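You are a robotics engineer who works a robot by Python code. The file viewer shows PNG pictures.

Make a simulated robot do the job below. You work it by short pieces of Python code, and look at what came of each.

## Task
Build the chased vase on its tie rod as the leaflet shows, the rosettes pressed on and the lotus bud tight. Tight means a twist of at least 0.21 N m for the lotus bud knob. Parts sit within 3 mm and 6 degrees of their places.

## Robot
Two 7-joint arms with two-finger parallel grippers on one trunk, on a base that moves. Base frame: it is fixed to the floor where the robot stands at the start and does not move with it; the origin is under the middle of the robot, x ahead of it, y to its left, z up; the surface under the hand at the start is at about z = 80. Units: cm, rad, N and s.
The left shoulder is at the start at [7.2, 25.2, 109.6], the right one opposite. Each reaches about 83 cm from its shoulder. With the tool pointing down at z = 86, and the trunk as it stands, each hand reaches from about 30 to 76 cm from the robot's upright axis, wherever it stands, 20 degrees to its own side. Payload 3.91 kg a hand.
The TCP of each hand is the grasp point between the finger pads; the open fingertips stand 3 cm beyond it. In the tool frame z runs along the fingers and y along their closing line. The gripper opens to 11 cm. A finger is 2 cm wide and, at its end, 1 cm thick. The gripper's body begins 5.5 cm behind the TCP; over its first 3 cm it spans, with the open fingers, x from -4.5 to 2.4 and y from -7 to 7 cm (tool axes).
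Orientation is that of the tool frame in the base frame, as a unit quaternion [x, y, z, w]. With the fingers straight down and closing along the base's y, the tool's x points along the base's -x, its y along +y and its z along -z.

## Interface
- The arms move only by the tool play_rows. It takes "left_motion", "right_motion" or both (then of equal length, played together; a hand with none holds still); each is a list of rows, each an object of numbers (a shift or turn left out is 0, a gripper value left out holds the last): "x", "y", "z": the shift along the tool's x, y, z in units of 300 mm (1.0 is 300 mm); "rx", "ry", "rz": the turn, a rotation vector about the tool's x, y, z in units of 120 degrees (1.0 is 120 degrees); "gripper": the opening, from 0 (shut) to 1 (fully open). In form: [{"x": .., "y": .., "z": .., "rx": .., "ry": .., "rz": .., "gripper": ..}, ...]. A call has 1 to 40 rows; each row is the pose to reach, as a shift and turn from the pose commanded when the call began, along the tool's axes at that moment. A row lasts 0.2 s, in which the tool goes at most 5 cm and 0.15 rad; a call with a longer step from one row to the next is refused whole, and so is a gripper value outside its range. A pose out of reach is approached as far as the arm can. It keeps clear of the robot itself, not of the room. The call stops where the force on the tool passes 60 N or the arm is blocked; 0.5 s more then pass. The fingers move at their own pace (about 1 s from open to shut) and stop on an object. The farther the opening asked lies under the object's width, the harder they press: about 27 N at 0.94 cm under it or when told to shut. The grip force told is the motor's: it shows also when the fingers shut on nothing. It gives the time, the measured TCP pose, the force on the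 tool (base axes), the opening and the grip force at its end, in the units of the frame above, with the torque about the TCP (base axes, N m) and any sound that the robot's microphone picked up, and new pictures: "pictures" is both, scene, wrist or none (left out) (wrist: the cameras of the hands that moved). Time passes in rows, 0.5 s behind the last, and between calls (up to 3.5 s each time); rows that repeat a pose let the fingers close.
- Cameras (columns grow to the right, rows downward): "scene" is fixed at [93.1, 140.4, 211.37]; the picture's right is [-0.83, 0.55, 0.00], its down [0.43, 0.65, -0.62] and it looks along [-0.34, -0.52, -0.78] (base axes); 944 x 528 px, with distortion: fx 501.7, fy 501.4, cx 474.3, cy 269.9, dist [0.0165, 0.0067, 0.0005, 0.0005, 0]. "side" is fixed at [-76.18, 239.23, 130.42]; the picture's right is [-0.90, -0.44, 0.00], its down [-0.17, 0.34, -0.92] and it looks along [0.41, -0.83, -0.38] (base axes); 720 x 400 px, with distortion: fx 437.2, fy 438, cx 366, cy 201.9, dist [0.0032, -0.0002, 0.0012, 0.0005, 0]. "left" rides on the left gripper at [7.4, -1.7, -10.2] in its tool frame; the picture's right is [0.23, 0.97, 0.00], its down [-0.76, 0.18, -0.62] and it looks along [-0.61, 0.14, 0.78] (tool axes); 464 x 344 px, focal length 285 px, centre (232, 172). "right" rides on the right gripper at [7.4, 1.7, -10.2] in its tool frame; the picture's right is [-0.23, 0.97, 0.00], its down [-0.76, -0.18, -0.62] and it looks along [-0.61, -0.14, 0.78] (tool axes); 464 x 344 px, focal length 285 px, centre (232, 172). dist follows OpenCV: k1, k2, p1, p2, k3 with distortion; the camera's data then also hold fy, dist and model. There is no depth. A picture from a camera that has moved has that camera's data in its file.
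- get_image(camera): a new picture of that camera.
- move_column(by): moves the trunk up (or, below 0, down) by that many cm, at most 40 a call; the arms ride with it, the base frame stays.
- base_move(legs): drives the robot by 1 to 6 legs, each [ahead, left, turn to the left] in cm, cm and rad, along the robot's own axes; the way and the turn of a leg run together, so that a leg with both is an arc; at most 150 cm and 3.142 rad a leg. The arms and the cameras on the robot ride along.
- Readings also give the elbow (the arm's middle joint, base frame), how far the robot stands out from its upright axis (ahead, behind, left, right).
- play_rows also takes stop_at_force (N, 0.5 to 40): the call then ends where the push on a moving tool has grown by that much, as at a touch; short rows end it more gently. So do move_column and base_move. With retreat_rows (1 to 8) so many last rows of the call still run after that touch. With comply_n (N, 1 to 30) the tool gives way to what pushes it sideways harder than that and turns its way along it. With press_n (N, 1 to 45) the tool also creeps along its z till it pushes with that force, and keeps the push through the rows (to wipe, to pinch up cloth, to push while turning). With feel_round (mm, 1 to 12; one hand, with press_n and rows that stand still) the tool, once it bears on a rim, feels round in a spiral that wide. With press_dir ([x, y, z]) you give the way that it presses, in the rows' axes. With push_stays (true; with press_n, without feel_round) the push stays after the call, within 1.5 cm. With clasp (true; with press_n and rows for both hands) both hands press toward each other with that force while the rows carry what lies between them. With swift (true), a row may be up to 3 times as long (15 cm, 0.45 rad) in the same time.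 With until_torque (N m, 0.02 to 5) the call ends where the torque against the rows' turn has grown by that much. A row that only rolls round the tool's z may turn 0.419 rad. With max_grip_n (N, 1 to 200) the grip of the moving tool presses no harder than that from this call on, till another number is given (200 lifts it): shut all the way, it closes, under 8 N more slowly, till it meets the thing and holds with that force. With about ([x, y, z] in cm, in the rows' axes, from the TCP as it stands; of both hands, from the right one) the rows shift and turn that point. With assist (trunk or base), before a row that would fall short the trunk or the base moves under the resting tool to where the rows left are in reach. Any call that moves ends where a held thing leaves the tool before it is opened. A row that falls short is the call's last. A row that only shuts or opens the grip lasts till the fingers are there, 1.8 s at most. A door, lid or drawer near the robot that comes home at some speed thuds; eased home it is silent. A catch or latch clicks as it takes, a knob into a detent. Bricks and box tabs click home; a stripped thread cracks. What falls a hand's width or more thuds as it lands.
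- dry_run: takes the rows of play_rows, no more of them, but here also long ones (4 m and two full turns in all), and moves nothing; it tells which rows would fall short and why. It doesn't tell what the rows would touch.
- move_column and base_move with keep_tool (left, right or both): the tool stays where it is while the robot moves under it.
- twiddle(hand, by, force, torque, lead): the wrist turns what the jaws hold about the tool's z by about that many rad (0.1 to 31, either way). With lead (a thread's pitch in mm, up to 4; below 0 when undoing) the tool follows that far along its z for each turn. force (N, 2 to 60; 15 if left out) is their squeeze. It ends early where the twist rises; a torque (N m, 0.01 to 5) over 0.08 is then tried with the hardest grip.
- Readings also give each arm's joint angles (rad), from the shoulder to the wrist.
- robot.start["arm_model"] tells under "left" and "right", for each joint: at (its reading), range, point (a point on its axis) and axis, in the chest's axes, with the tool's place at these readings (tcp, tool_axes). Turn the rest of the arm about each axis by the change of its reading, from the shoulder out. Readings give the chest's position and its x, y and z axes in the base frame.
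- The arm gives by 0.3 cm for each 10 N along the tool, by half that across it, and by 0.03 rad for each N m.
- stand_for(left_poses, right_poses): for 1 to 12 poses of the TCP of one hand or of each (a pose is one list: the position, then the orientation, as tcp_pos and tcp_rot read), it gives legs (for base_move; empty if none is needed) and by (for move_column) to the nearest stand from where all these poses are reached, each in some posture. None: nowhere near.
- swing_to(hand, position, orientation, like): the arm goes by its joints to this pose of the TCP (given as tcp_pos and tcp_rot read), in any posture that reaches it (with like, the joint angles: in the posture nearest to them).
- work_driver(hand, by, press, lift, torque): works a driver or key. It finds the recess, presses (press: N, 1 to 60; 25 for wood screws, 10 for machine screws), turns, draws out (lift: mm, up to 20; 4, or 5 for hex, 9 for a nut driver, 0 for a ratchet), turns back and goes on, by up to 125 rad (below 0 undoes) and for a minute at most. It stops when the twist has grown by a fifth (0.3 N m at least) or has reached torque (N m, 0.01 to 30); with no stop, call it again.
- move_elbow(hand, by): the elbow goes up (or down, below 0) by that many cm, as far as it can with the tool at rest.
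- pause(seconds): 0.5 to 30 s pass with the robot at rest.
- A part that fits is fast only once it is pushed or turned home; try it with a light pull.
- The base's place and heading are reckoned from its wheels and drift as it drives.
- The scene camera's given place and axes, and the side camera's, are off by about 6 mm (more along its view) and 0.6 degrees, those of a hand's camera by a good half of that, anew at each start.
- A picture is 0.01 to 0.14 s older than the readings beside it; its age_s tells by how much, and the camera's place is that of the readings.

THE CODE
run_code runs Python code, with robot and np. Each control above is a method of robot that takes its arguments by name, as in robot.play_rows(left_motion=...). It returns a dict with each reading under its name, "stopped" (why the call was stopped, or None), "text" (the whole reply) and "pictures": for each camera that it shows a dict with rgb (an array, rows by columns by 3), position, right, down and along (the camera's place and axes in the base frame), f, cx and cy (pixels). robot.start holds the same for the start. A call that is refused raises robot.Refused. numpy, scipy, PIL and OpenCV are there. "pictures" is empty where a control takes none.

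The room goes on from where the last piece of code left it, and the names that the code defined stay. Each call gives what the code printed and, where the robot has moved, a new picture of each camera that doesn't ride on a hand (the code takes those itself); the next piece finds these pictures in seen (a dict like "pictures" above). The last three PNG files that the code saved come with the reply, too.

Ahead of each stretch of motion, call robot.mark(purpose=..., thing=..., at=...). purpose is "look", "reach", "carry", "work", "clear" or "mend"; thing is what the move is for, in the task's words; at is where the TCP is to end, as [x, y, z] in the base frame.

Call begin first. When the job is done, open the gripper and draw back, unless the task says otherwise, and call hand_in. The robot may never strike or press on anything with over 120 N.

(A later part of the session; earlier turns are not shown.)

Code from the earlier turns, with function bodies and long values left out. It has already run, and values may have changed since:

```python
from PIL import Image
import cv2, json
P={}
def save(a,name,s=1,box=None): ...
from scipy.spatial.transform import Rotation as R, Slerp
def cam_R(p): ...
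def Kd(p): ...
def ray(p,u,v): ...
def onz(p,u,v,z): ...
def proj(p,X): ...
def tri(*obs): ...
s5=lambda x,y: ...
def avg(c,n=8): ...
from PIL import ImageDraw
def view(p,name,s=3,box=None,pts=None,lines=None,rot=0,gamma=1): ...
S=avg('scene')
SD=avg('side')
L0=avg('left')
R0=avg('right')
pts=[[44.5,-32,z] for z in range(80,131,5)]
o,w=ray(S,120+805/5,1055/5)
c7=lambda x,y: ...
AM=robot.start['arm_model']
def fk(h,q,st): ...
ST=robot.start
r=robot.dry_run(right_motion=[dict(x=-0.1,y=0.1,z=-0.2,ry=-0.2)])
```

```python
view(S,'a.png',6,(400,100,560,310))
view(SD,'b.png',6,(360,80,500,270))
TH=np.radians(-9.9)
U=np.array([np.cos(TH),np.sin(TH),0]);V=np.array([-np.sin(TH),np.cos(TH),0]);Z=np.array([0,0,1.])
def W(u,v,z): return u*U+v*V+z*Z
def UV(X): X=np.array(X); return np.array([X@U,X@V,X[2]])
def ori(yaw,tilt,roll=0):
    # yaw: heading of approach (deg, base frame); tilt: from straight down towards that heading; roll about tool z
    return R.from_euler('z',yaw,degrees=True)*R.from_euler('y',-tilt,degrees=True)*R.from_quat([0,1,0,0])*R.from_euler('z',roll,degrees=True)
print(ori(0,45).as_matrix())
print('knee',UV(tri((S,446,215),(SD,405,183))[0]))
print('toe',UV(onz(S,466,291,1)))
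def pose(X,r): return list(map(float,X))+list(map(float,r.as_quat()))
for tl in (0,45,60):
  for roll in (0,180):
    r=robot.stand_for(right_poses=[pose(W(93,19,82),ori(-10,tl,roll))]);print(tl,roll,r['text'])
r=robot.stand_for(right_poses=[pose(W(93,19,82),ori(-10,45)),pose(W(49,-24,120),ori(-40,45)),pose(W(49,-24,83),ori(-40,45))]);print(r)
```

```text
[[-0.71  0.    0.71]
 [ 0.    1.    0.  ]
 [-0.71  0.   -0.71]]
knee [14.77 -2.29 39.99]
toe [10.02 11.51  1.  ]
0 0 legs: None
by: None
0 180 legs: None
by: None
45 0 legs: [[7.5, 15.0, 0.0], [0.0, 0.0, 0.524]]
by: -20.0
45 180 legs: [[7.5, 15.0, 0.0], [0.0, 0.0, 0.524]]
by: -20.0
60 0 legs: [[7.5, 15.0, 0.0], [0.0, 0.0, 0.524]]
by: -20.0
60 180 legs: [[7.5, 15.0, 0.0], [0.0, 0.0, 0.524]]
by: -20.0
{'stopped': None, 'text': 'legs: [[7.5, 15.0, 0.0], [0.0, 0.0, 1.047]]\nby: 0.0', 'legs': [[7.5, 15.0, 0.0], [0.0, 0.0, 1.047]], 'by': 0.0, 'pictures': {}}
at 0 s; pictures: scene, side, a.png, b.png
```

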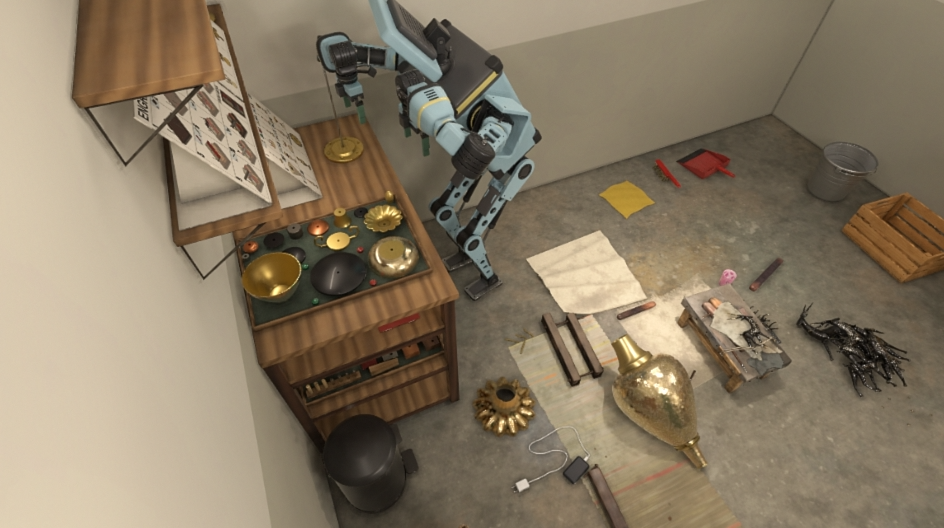

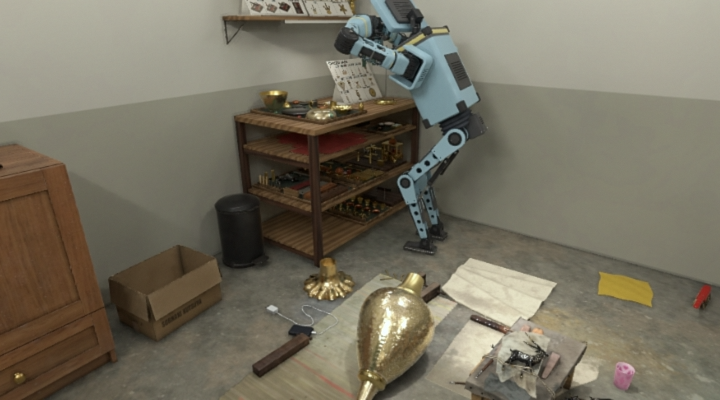

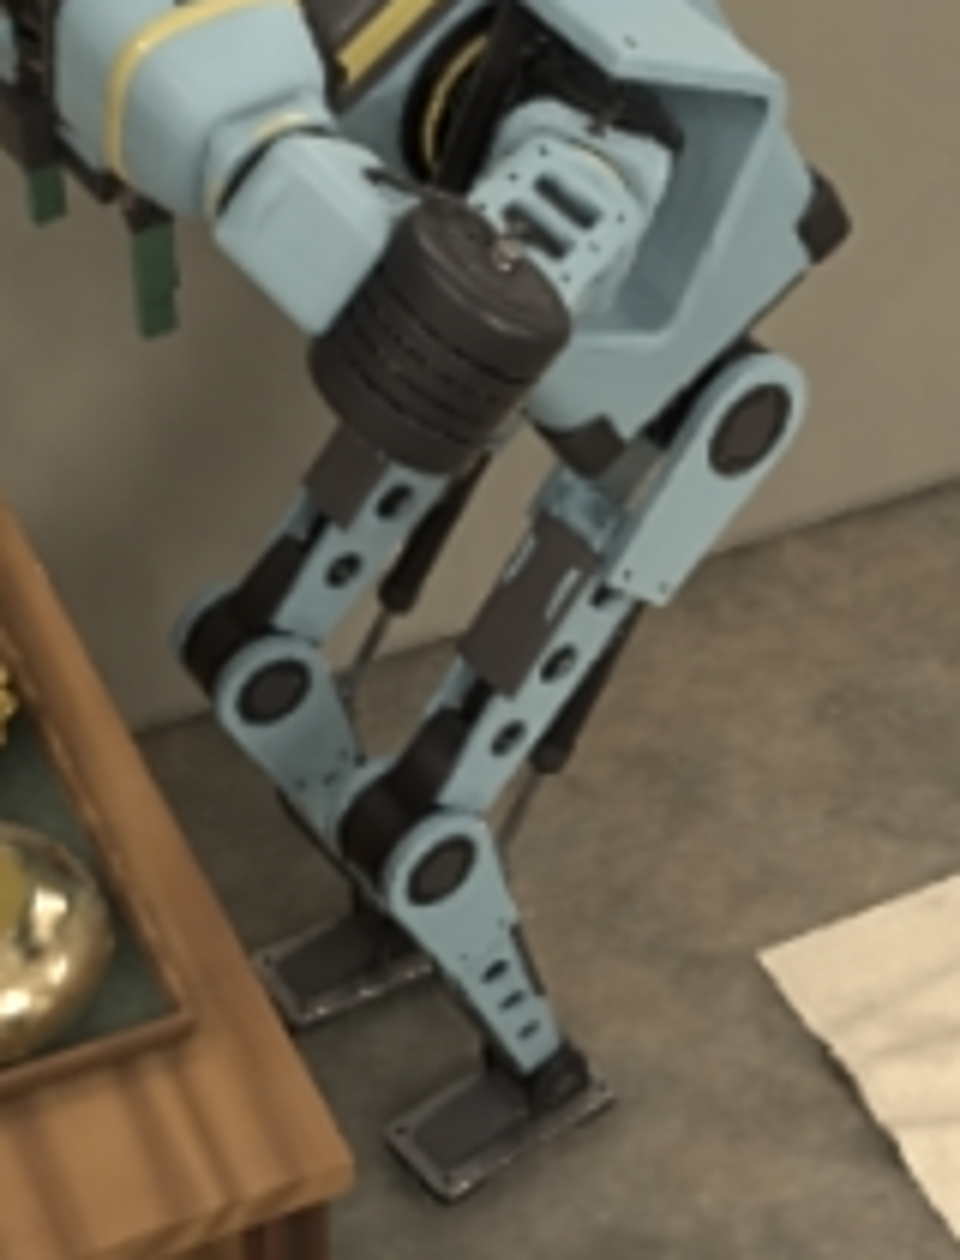

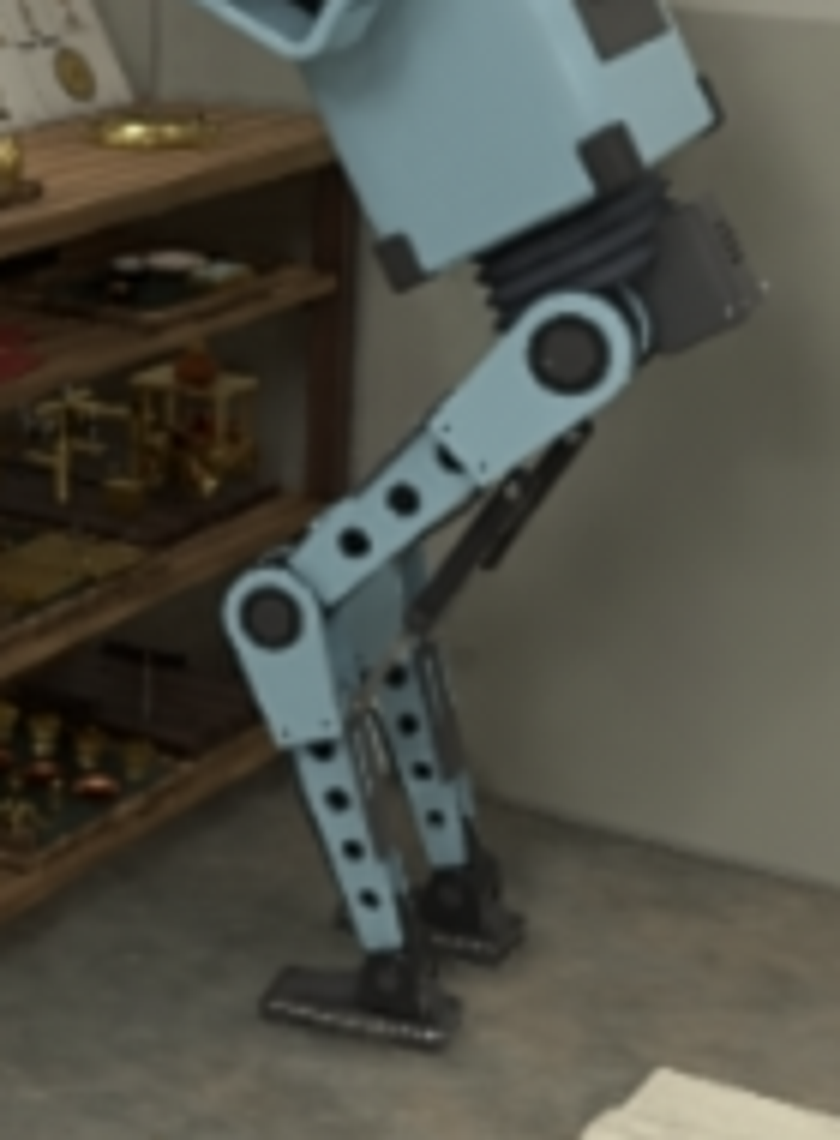

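```python
tgt=W(10,30,0); print(tgt)
robot.mark(purpose="reach",thing="stand between the tray of parts and the tie rod",at=list(W(51.7,18.5,110)))
# leg 2 is an arc with the turn: solve body-frame displacement
d=tgt[:2]-np.array([-3,14]); a=TH
A=np.array([[np.sin(a)/a,-(1-np.cos(a))/a],[(1-np.cos(a))/a,np.sin(a)/a]])
b=np.linalg.solve(A,d);print(b)
ST=robot.base_move(legs=[[-3,14,0],[float(b[0]),float(b[1]),float(a)]])
print(ST['text'])
L1=avg('left');R1=avg('right')
view(L1,'a.png',3,rot=180);view(R1,'b.png',3,rot=180)
```

```text
[15.01 27.83  0.  ]
[16.77 15.36]
time: 7.7
left_tcp_pos: [45.21, 37.09, 110.77]
left_tcp_rot: [0.064, 0.998, 0.0, 0.0]
left_ft_force: [-0.1, -0.6, -0.3]
left_moment: [0.0, 0.0, -0.02]
left_gripper_width: 10.98
left_grasp_force: 0.0
left_joint angles: [2.552, 0.764, -1.332, 2.227, 2.185, -1.782, 1.573]
left_elbow: [46.15, 66.93, 121.79]
right_tcp_pos: [50.56, 8.48, 110.22]
right_tcp_rot: [0.063, 0.998, 0.0, 0.0]
right_ft_force: [-0.6, -1.2, -1.1]
right_moment: [0.02, -0.01, 0.05]
right_gripper_width: 11.01
right_grasp_force: 0.0
right_joint angles: [2.302, 0.517, -1.194, 1.904, -1.223, 1.95, -1.651]
right_elbow: [42.02, -18.51, 116.8]
trunk travel left (down, up): [-36.0, 15.4]
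robot x, y, heading: [10.77, 25.17, -0.128]
stands out: [46.7, 30.4, 53.1, 46.3]
chest position: [16.08, 24.29, 110.65]
chest axes: [[0.8584, -0.1105, -0.5009], [0.1277, 0.9918, 0.0], [0.4968, -0.064, 0.8655]]
stops so far: 1
stopped in leg 2: the robot was blocked (the scanner: something stands in the base's way); the commanded pose is now the measured one
at 8 s; pictures: scene, side, a.png, b.png
```

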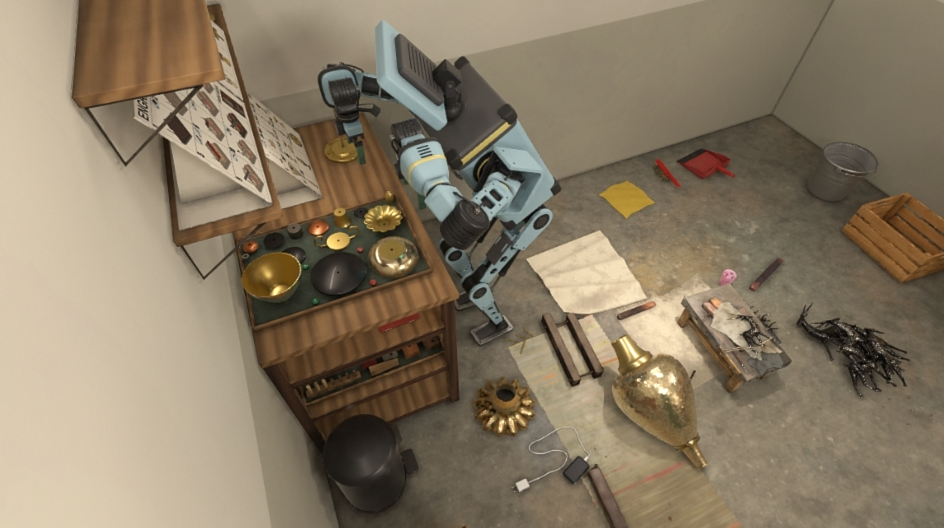

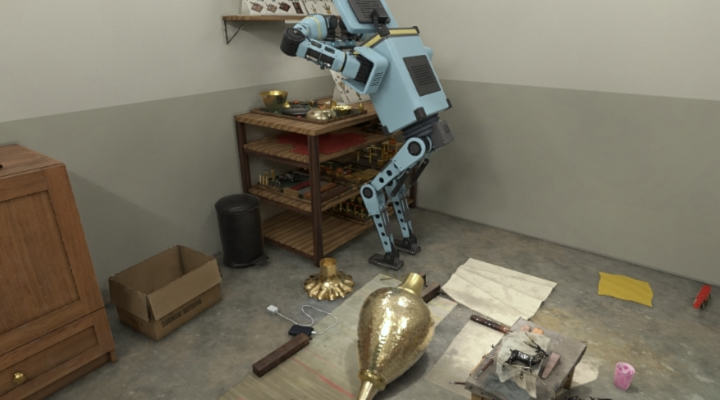

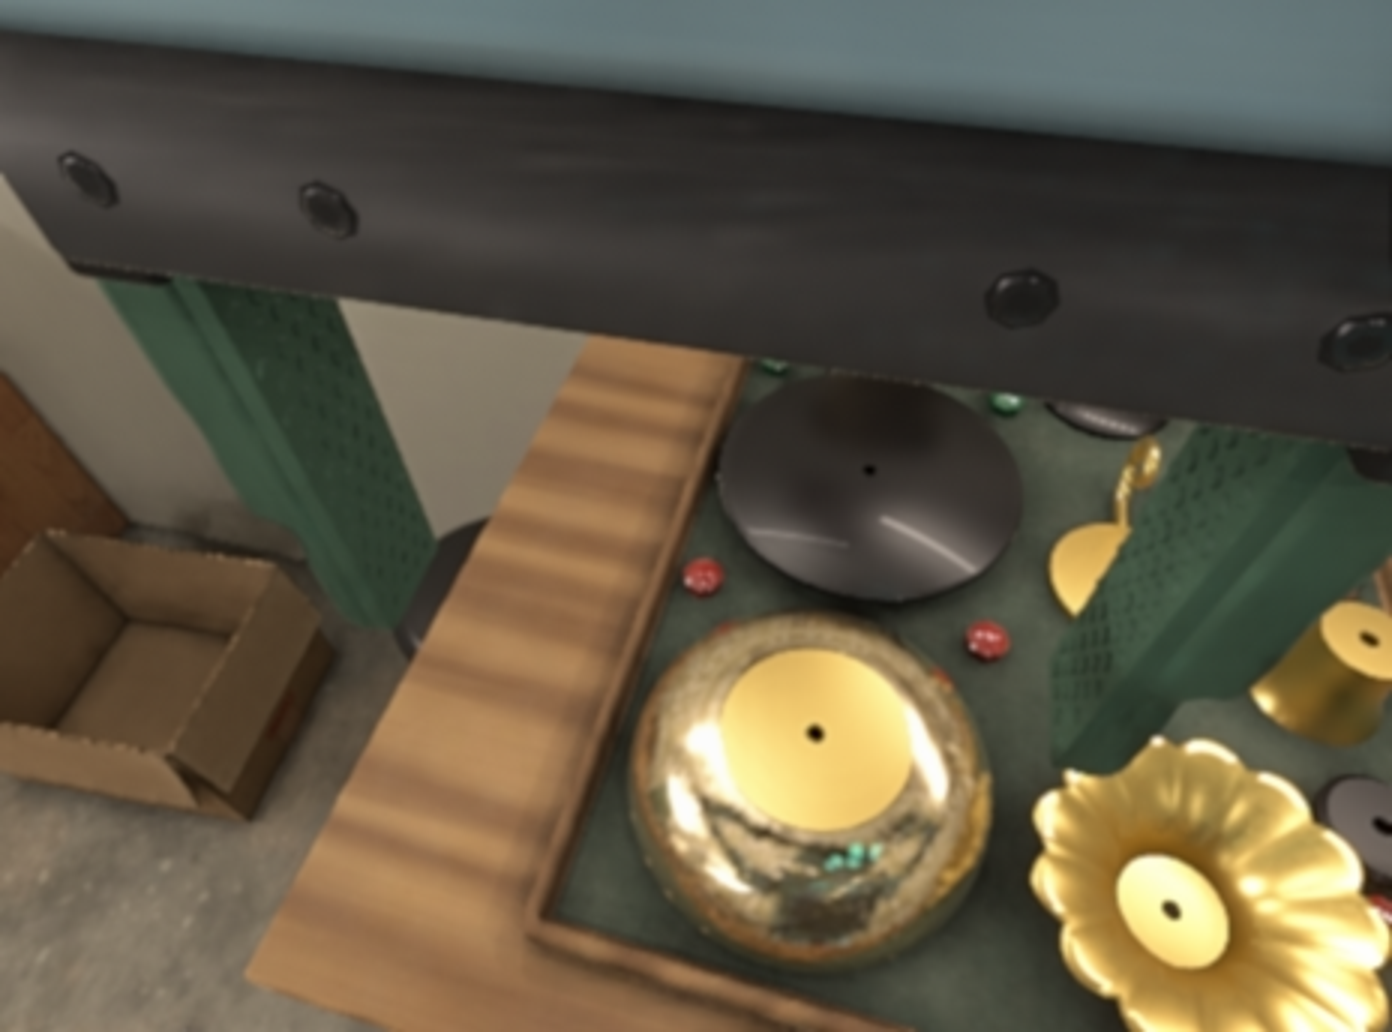

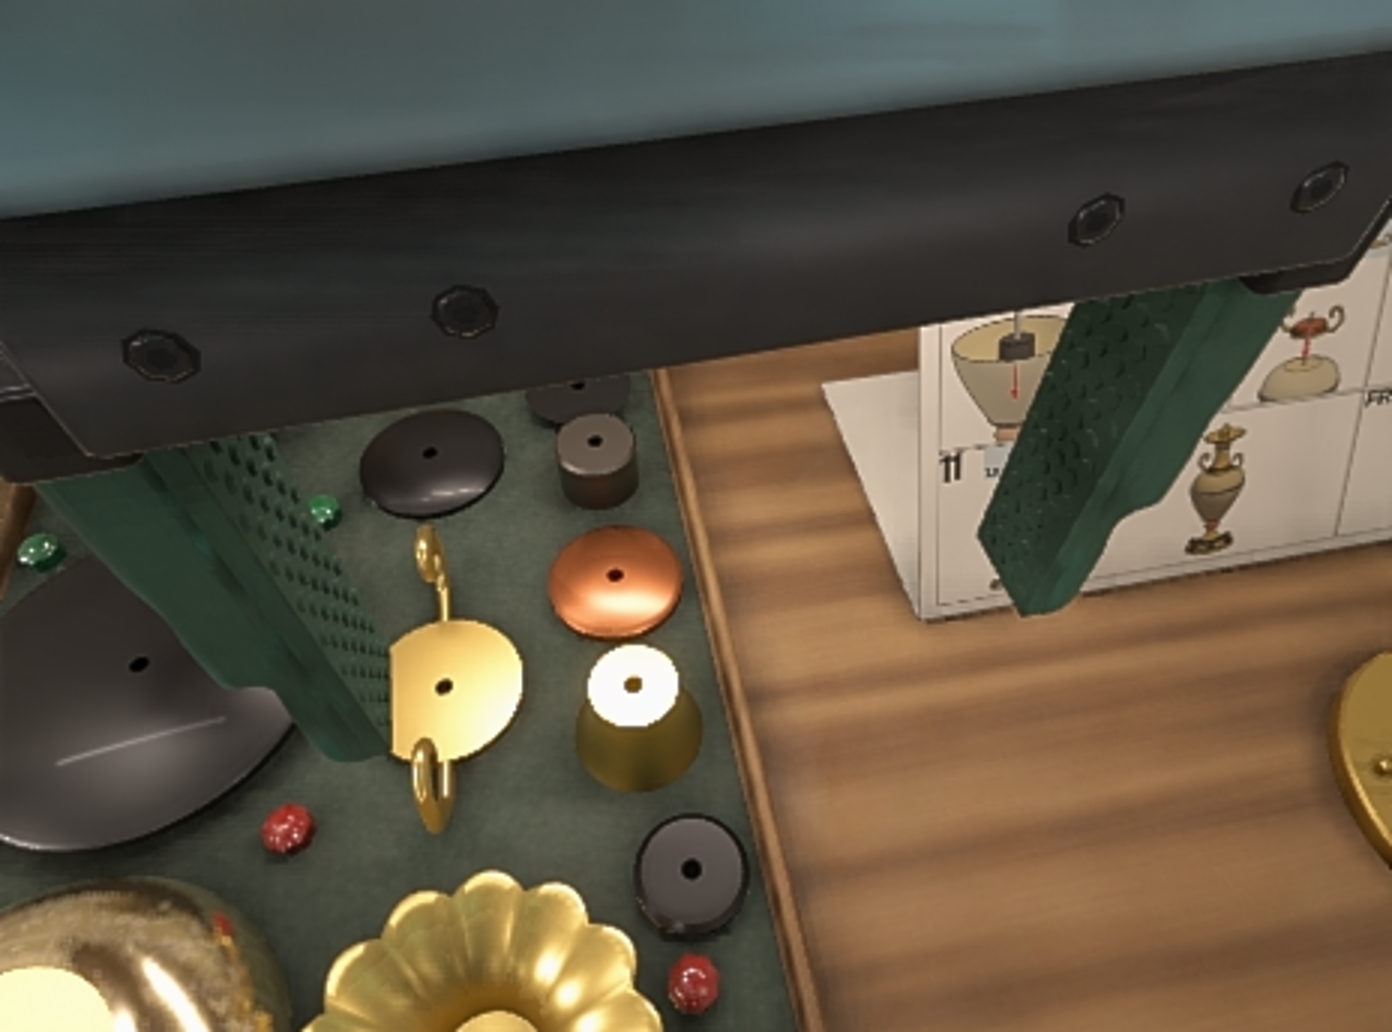

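```python
from scipy.interpolate import PchipInterpolator
from scipy.spatial.transform import RotationSpline
def cur(h,st=None):
    st=st or ST
    return np.array(st[h+'_tcp_pos'],float),R.from_quat(st[h+'_tcp_rot'])
GR={'left':1.0,'right':1.0}
def path(h,wps,n=None,v=3.5,w=0.12,start=None,ease=True):
    """wps: list of (pos,rot[,grip]); smooth path through them. returns list of (pos,rot,grip)"""
    p0,r0=start or cur(h)
    ps=[p0];rs=[r0];gs=[GR[h]]
    for x in wps:
        ps.append(np.array(x[0],float));rs.append(x[1] if x[1] is not None else rs[-1]);gs.append(x[2] if len(x)>2 and x[2] is not None else gs[-1])
    ps=np.array(ps)
    seg=[max(np.linalg.norm(ps[i+1]-ps[i])/v,(rs[i].inv()*rs[i+1]).magnitude()/w,0.05) for i in range(len(ps)-1)]
    t=np.r_[0,np.cumsum(seg)];T=t[-1]
    fp=PchipInterpolator(t,ps) if len(t)>2 else (lambda s:ps[0]+np.outer(s/T,ps[1]-ps[0]))
    fr=Slerp(t,R.concatenate(rs))
    N=n or max(2,int(np.ceil(T))+(2 if ease else 0))
    while True:
        k=np.ones(N)
        if ease and N>=5: k[0]=.35;k[1]=.75;k[-1]=.3;k[-2]=.7
        s=np.clip(np.cumsum(k)/k.sum()*T,0,T)
        Pp=fp(s);Rr=fr(s);G=np.interp(s,t,gs)
        dp=np.linalg.norm(np.diff(np.vstack([p0,Pp]),axis=0),axis=1).max()
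        al=R.concatenate([r0,Rr]);dr=(al[:-1].inv()*al[1:]).magnitude().max()
        if (dp<4.85 and dr<0.146) or n: break
        N+=1
    return [(Pp[i],Rr[i],float(G[i])) for i in range(N)]
def rows(h,pl,start=None):
    p0,r0=start or cur(h);out=[]
    for p,r,g in pl:
        d=r0.inv().apply(p-p0)/30;rv=(r0.inv()*r).as_rotvec()/np.radians(120)
        o=dict(x=d[0],y=d[1],z=d[2],rx=rv[0],ry=rv[1],rz=rv[2])
        if g is not None: o['gripper']=min(1,max(0,g))
        out.append({k:float(x) for k,x in o.items()})
    return out
def brief(st,hs=('left','right')):
    print('t',st['time'],'stopped:',st['stopped'])
    for h in hs:
        print(h,'pos',np.array(st[h+'_tcp_pos']),'uv',UV(st[h+'_tcp_pos']),'F',st[h+'_ft_force'],'M',st[h+'_moment'],'w',st[h+'_gripper_width'],'g',st[h+'_grasp_force'],'elbow uv',UV(st[h+'_elbow']),'q',st[h+'_joint angles'])
    known=('time','left_','right_','trunk','robot x','stands','chest','stops so')
    for l in st['text'].split('\n'):
        if not l.startswith(known): print('  >',l)
def play(pls,**kw):
    global ST
    ST=robot.play_rows(**{h+'_motion':rows(h,pl) for h,pl in pls.items()},**kw)
    for h,pl in pls.items():
        if pl[-1][2] is not None: GR[h]=pl[-1][2]
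    brief(ST,list(pls));return ST
def dry(pls):
    return robot.dry_run(**{h+'_motion':rows(h,pl) for h,pl in pls.items()})['text']
CAMOFF={'right':np.array([7.4,1.7,-10.2]),'left':np.array([7.4,-1.7,-10.2])}
def fakecam(h,p,r):
    ref={'right':R0,'left':L0}[h];p0,r0=cur(h,robot.start);q=dict(ref)
    D=r*r0.inv();q['position']=p+D.apply(ref['position']-p0)
    for k in('right','down','along'):q[k]=D.apply(ref[k])
    return q
LC=np.array([W(64,1.7,79),W(64,-41.7,79),W(77.5,-41.7,107),W(77.5,1.7,107)])
for cam,yaw,tilt in [(W(46,-9,108),-25,40),(W(46,-9,108),-28,42),(W(44,-9,106),-25,45)]:
    r=ori(yaw,tilt);p=cam-r.apply(CAMOFF['right'])
    print(UV(p),UV(p+r.apply([0,0,-19])),proj(fakecam('right',p,r),LC).round().tolist(), [UV(p+r.apply([x,-7,z])) for x,z in((0,3),(2.4,-8.5))])
```

```text
[ 57.36 -13.83 104.94] [ 45.57 -10.64 119.5 ] [[434.0, -272.0], [19.0, 20.0], [119.0, 243.0], [497.0, 181.0]] [array([ 57.4 , -21.09, 102.64]), array([ 48.49, -18.68, 109.91])]
[ 57.19 -14.44 105.37] [ 45.1  -10.49 119.49] [[462.0, -336.0], [31.0, 13.0], [136.0, 231.0], [522.0, 165.0]] [array([ 56.92, -21.72, 103.14]), array([ 47.91, -18.78, 110.08])]
[ 55.57 -13.88 104.02] [ 42.6  -10.38 117.46] [[451.0, -282.0], [19.0, 14.0], [128.0, 231.0], [486.0, 177.0]] [array([ 55.8 , -21.19, 101.9 ]), array([ 46.31, -18.63, 108.33])]
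at 8 s; pictures: none, as the robot has not moved
```

```python
cam,yaw,tilt=W(44,-7,105),-17,47
r=ori(yaw,tilt);p=cam-r.apply(CAMOFF['right'])
print(proj(fakecam('right',p,r),LC).round().tolist())
pl=path('right',[(p,r)]);print(len(pl),dry({'right':pl}))
robot.mark(purpose="look",thing="leaflet",at=list(p))
play({'right':pl})
R2=avg('right',12);view(R2,'a.png',3.5,(0,0,464,270),rot=180)
print(UV(ST['right_elbow']),[UV(x) for x in fk('right',ST['right_joint angles'],ST)[0]])
```

```text
[[369.0, -218.0], [-65.0, 1.0], [69.0, 239.0], [401.0, 189.0]]
11 every row is in reach
t 10.2 stopped: None
right pos [ 53.62 -19.8  103.41] uv [ 56.23 -10.29 103.41] F [0.4, 0.0, -0.3] M [-0.05, 0.02, 0.0] w 11.01 g 0.0 elbow uv [ 22.   -30.83 110.49] q [2.222, 1.484, -1.44, 2.342, -2.089, 1.325, -2.068]
  > right joints allow a turn about the tool's z of: [5.061, -0.873]
[ 22.   -30.83 110.49] [array([ 14.34,   8.65, 109.35]), array([ 14.65,   1.66, 109.35]), array([ 15.95,  -8.23, 109.46]), array([ 21.87, -30.94, 110.46]), array([ 30.02, -25.11, 112.71]), array([ 42.49,  -8.74, 116.34]), array([ 46.46,  -9.22, 112.56]), array([ 56.23, -10.42, 103.31])]
at 10 s; pictures: scene, side, a.png
```

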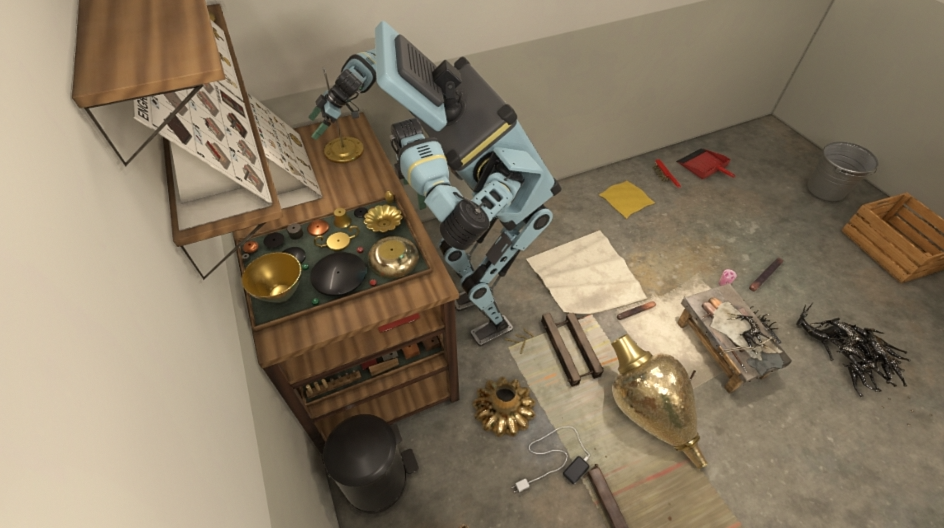

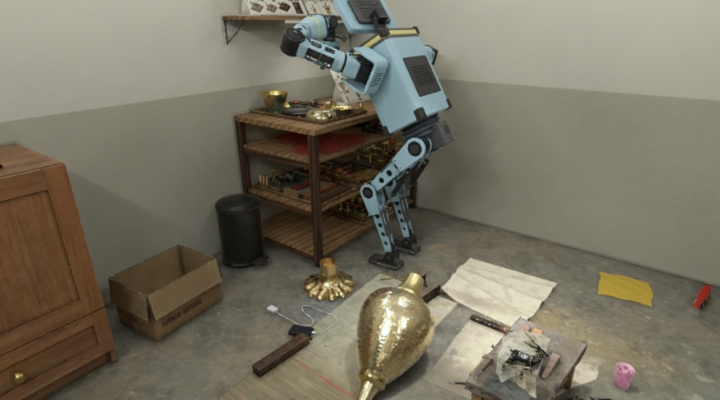

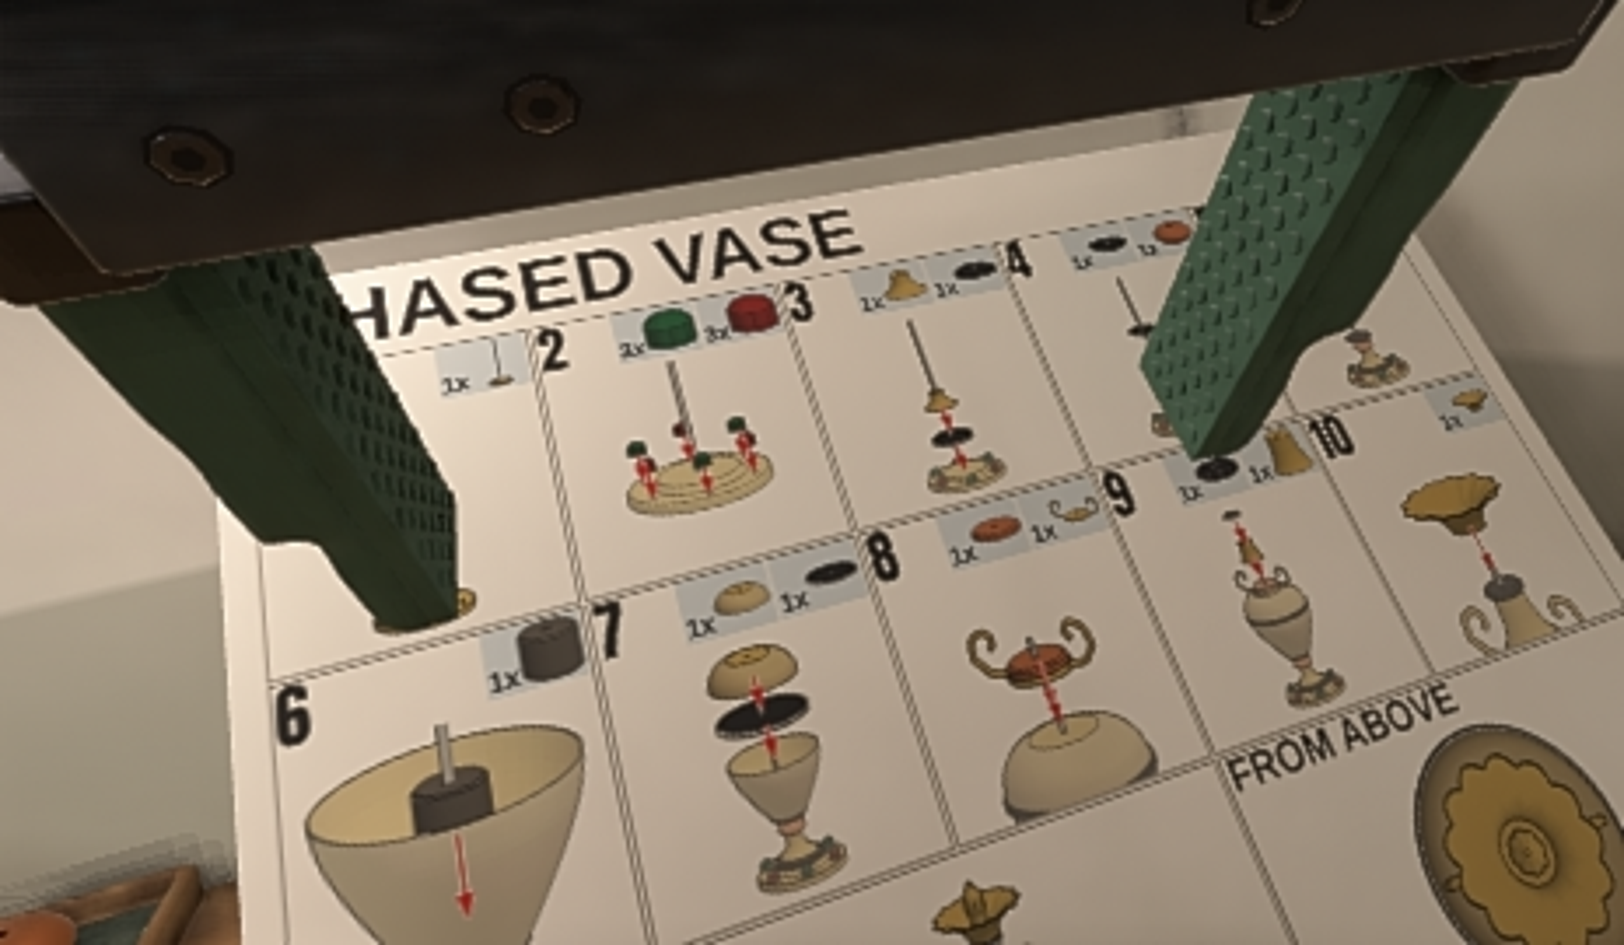

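```python
def viewr(p,name,box,s):  # box in the 3.5x rotated picture
    x0,y0,x1,y1=box
    view(p,name,s,(464-x1/3.5,270-y1/3.5,464-x0/3.5,270-y0/3.5),rot=180,gamma=0.8)
viewr(R2,'a.png',(540,200,1230,540),8)
viewr(R2,'b.png',(930,360,1624,945),7)
viewr(R2,'c.png',(560,520,1180,945),8)
```

```text
at 10 s; pictures: a.png, b.png, c.png
```

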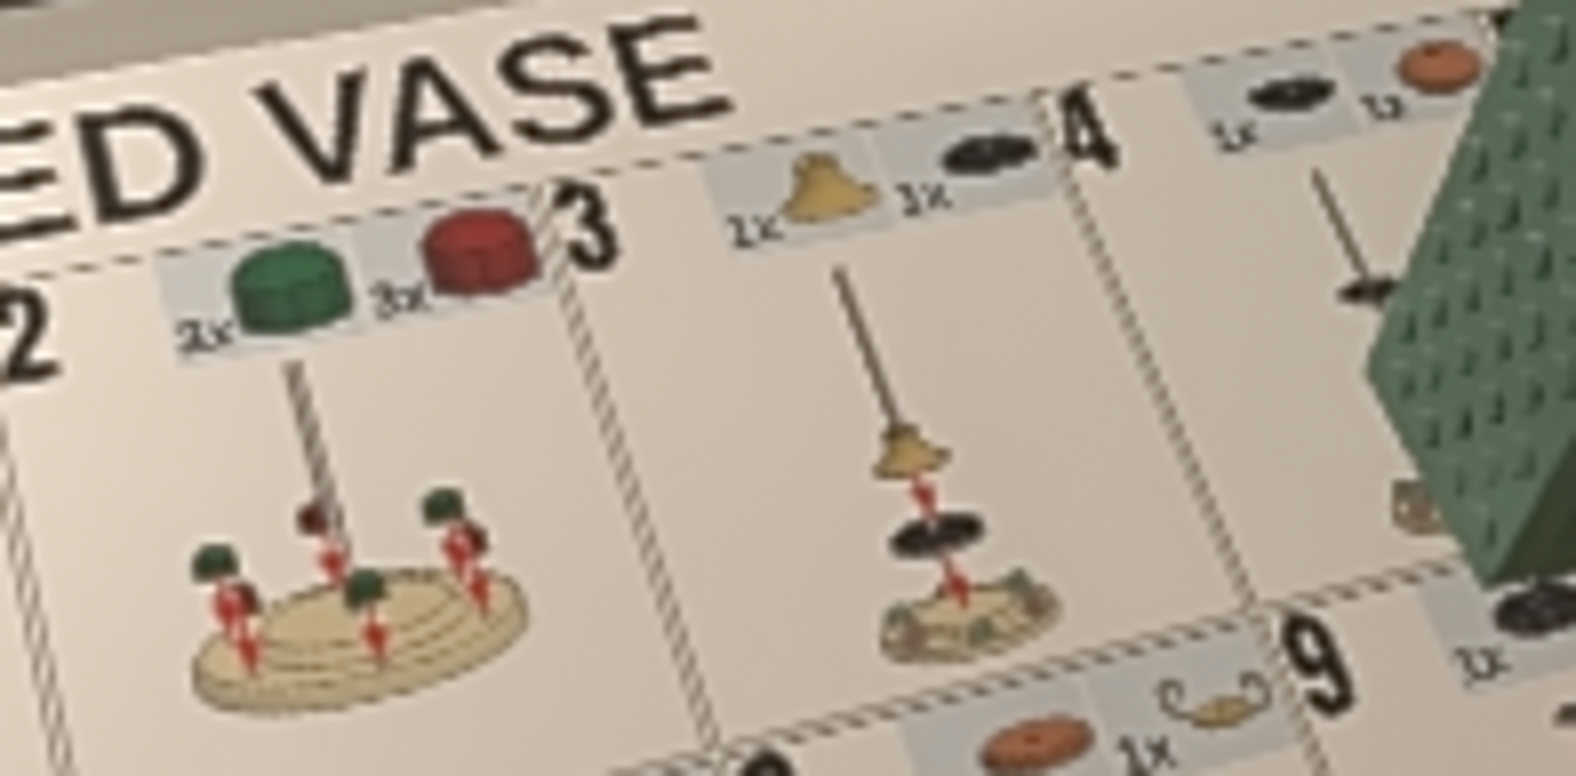

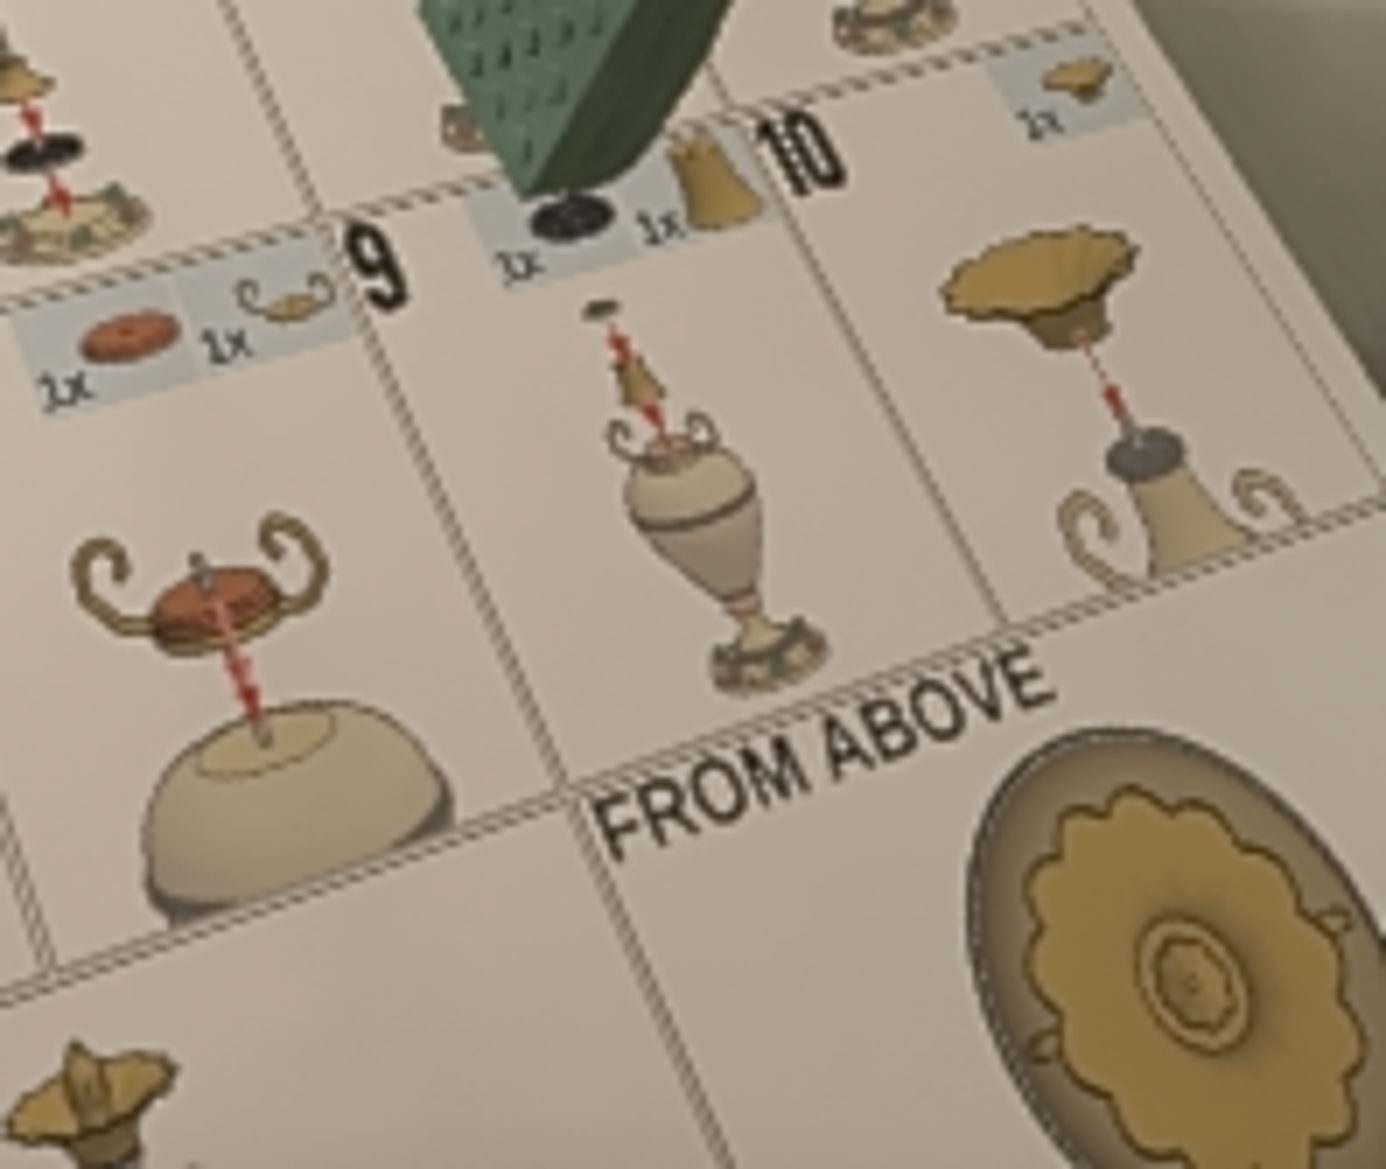

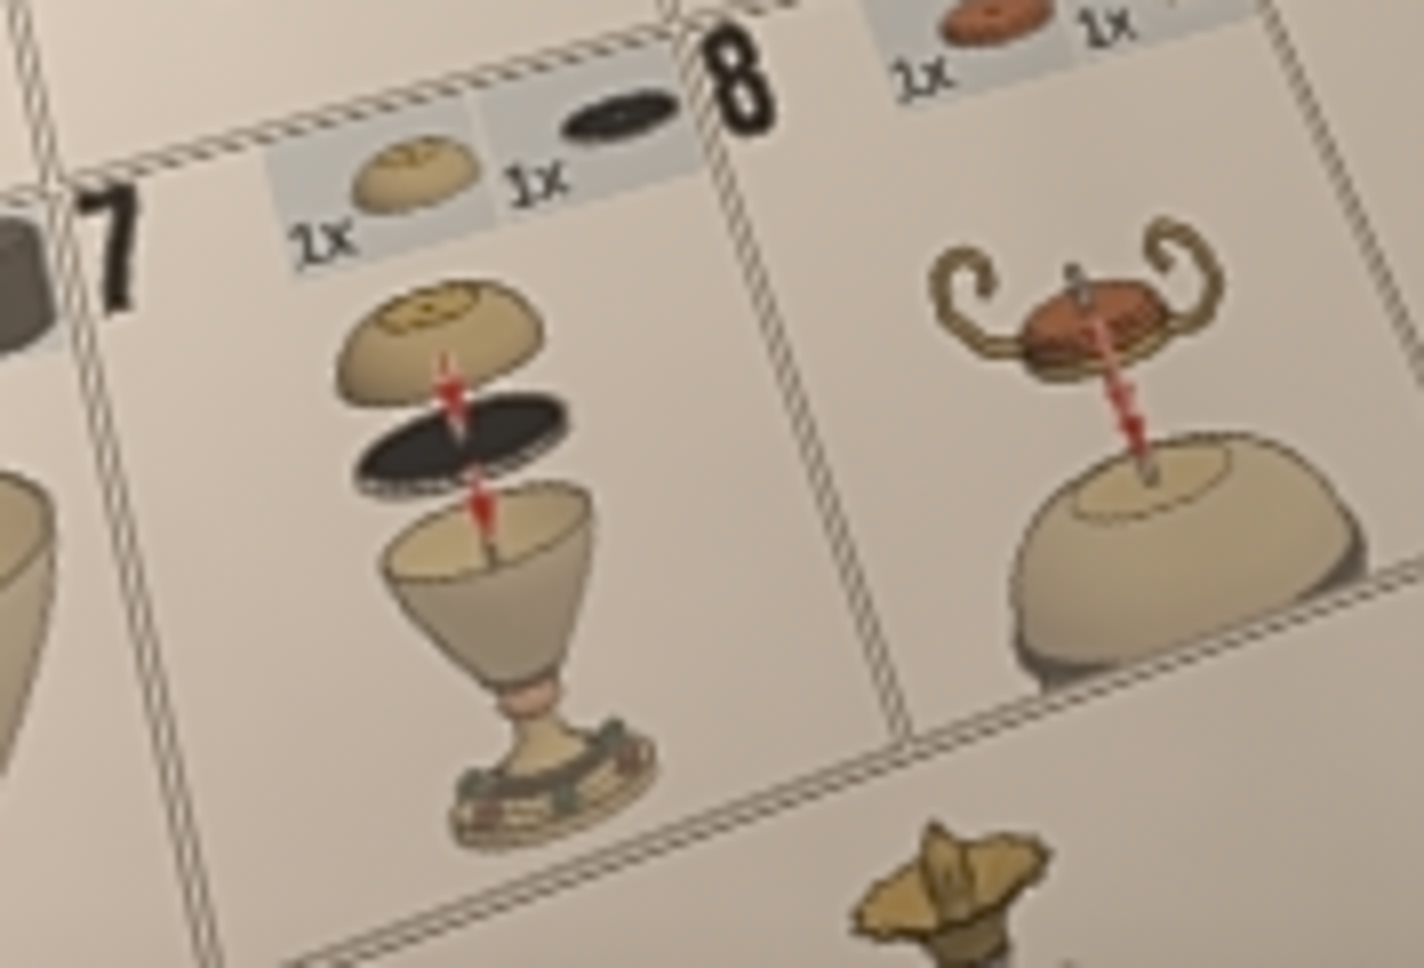

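```python
cam,yaw,tilt=W(53,-9.5,104),-46,44
r=ori(yaw,tilt);p=cam-r.apply(CAMOFF['right'])
def lf(a,b): return LC[0]+a*(LC[1]-LC[0])+b*(LC[3]-LC[0])
print(proj(fakecam('right',p,r),[lf(.6,.9),lf(1,.9),lf(.6,.6),lf(1,.6),lf(.8,.15),lf(.4,.15),lf(.5,.75)]).round().tolist())
print([UV(p+r.apply(x)) for x in([0,0,-19],[0,-7,3],[2.4,-7,-8.5],[0,7,3])])
pl=path('right',[(p,r)]);print(len(pl),dry({'right':pl}))
robot.mark(purpose="look",thing="leaflet, steps 4 and 5",at=list(p))
play({'right':pl})
R3=avg('right',12);view(R3,'a.png',3.5,(0,0,464,270),rot=180)
```

```text
[[296.0, 205.0], [187.0, 221.0], [252.0, 113.0], [153.0, 161.0], [127.0, 16.0], [258.0, -162.0], [318.0, 148.0]]
[array([ 51.36, -10.41, 115.47]), array([ 59.58, -25.07,  99.65]), array([ 51.73, -19.34, 106.25]), array([ 67.83, -13.76,  99.65])]
7 every row is in reach
t 12.1 stopped: None
right pos [ 58.05 -28.68 101.85] uv [ 62.12 -18.27 101.85] F [-0.6, -0.2, -0.6] M [0.01, 0.0, 0.01] w 11.01 g 0.1 elbow uv [ 27.3  -29.25 110.89] q [2.159, 1.311, -1.471, 2.021, -2.239, 1.552, -1.791]
  > right joints allow a turn about the tool's z of: [4.887, -1.222]
at 12 s; pictures: scene, side, a.png
```

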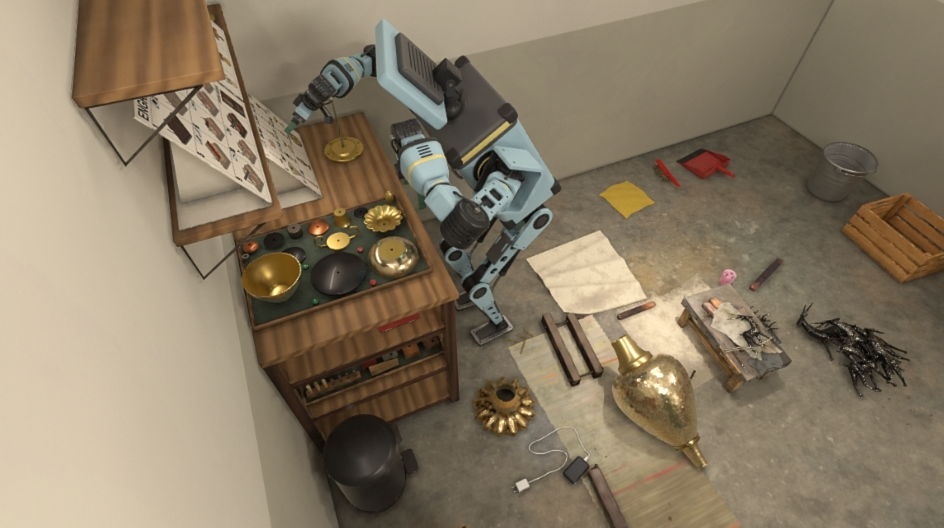

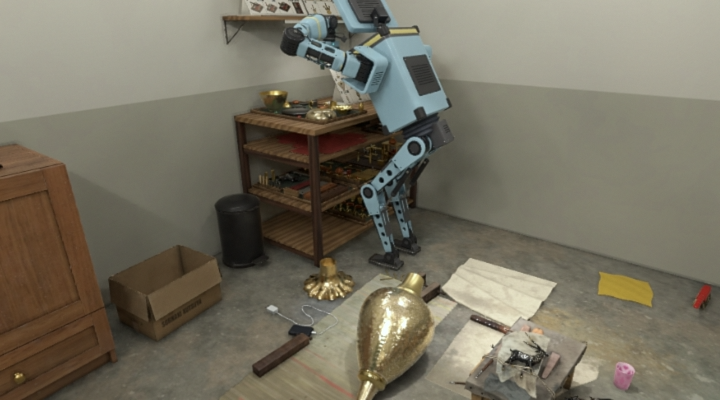

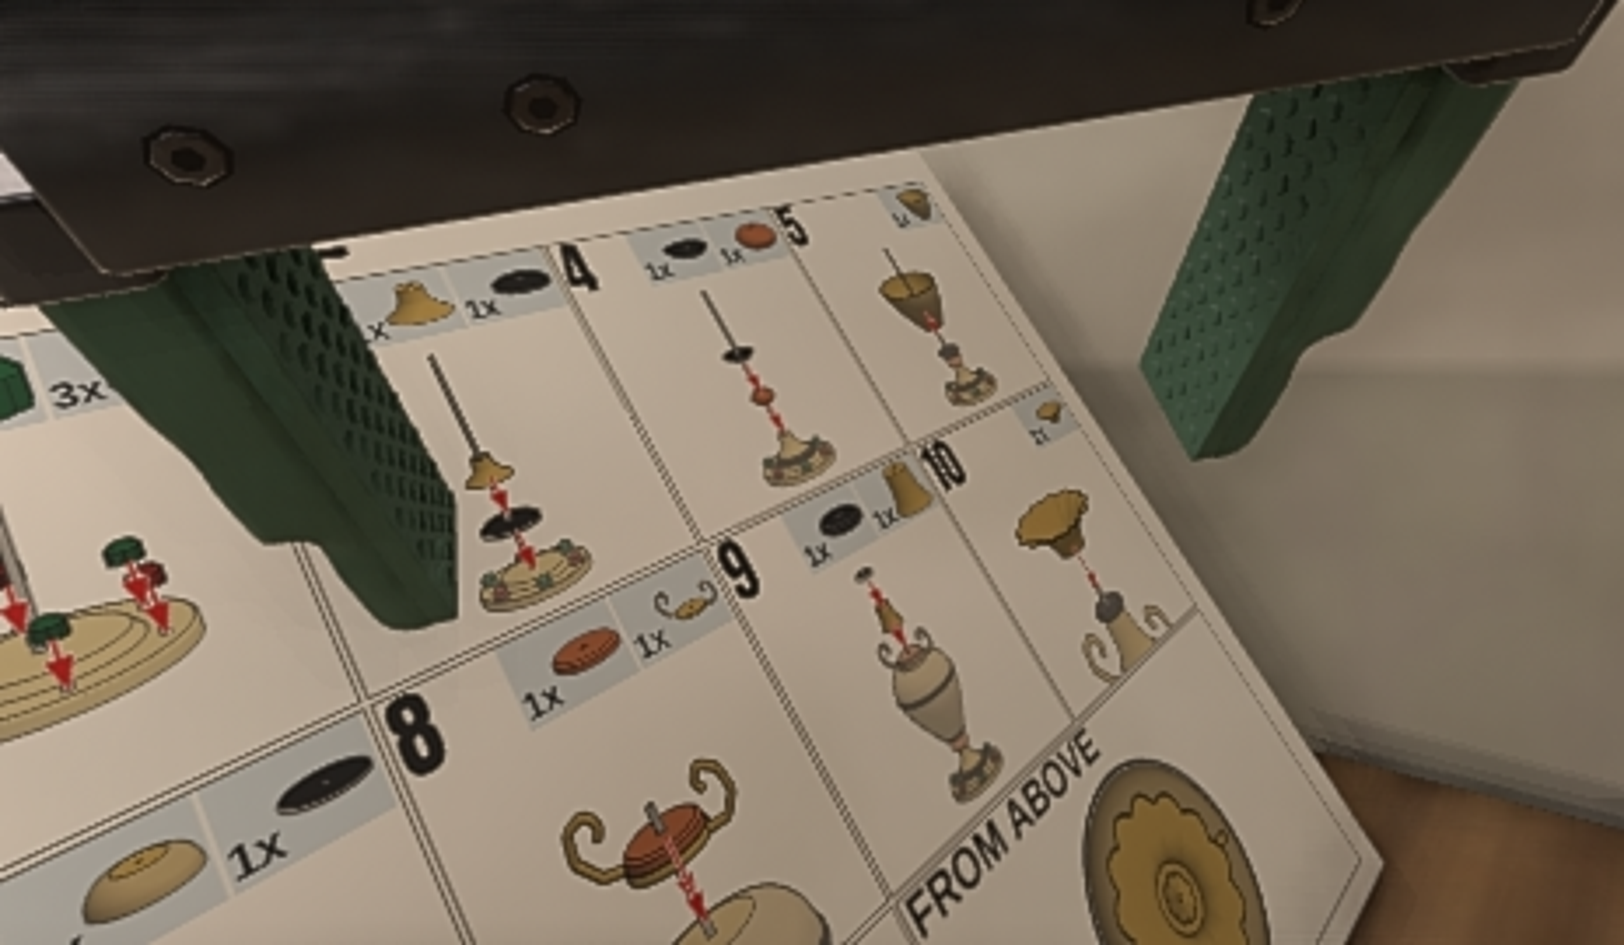

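```python
q35=lambda x,y:(464-x/3.5-.5,270-y/3.5-.5)
m2=[(1095,468),(1216,756),(1000,243),(860,530),(1478,375),(1622,612),(1432,672)]
m3=[(703,543),(890,897),(552,245),(366,703),(1053,385),(1197,607),(1075,722)]
G=[]
for a,b in zip(m2,m3):
    X,e=tri((R2,*q35(*a)),(R3,*q35(*b)));G.append(X);print(UV(X),e)
G=np.array(G);c=G.mean(0);n=np.linalg.svd(G-c)[2][2];n*=np.sign(n[2]);print(UV(n))
ex=G[4]-G[3];ex/=np.linalg.norm(ex);ey=np.cross(n,ex);ey*=np.sign(-ey[2]);print(UV(ex),UV(ey))
def rect(p,x0,x1,y0,y1,s,name,o=None,gamma=.8):
    o=G[0] if o is None else o
    xs,ys=np.meshgrid(np.arange(x0,x1,1/s),np.arange(y0,y1,1/s))
    X=o+xs[...,None]*ex+ys[...,None]*ey
    uv=proj(p,X.reshape(-1,3)).reshape(*xs.shape,2).astype(np.float32)
    a=cv2.remap(np.asarray(p['rgb'],np.float32),uv[...,0],uv[...,1],cv2.INTER_CUBIC)
    a=255*(np.clip(a,0,255)/255)**gamma
    Image.fromarray(a.astype(np.uint8)).save(name)
rect(R3,-9,18,-10,10,58,'a.png')
rect(R2,-18,18,-10,19,44,'b.png')
rect(R0,-27,18,4,21,34,'c.png')
```

```text
[ 71.32 -23.1   96.58] [0.05, 0.05]
[ 67.06 -23.09  89.08] [0.01, 0.01]
[ 75.36 -23.11 103.93] [0.0, 0.0]
[ 70.54 -14.95  96.79] [0.06, 0.06]
[ 70.77 -38.03  96.64] [0.0, 0.0]
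[ 66.64 -37.99  89.44] [0.07, 0.07]
[ 66.57 -30.29  89.62] [0.03, 0.03]
[-0.86  0.01  0.5 ]
[ 0.01 -1.   -0.01] [-0.5   0.   -0.86]
at 12 s; pictures: a.png, b.png, c.png
```

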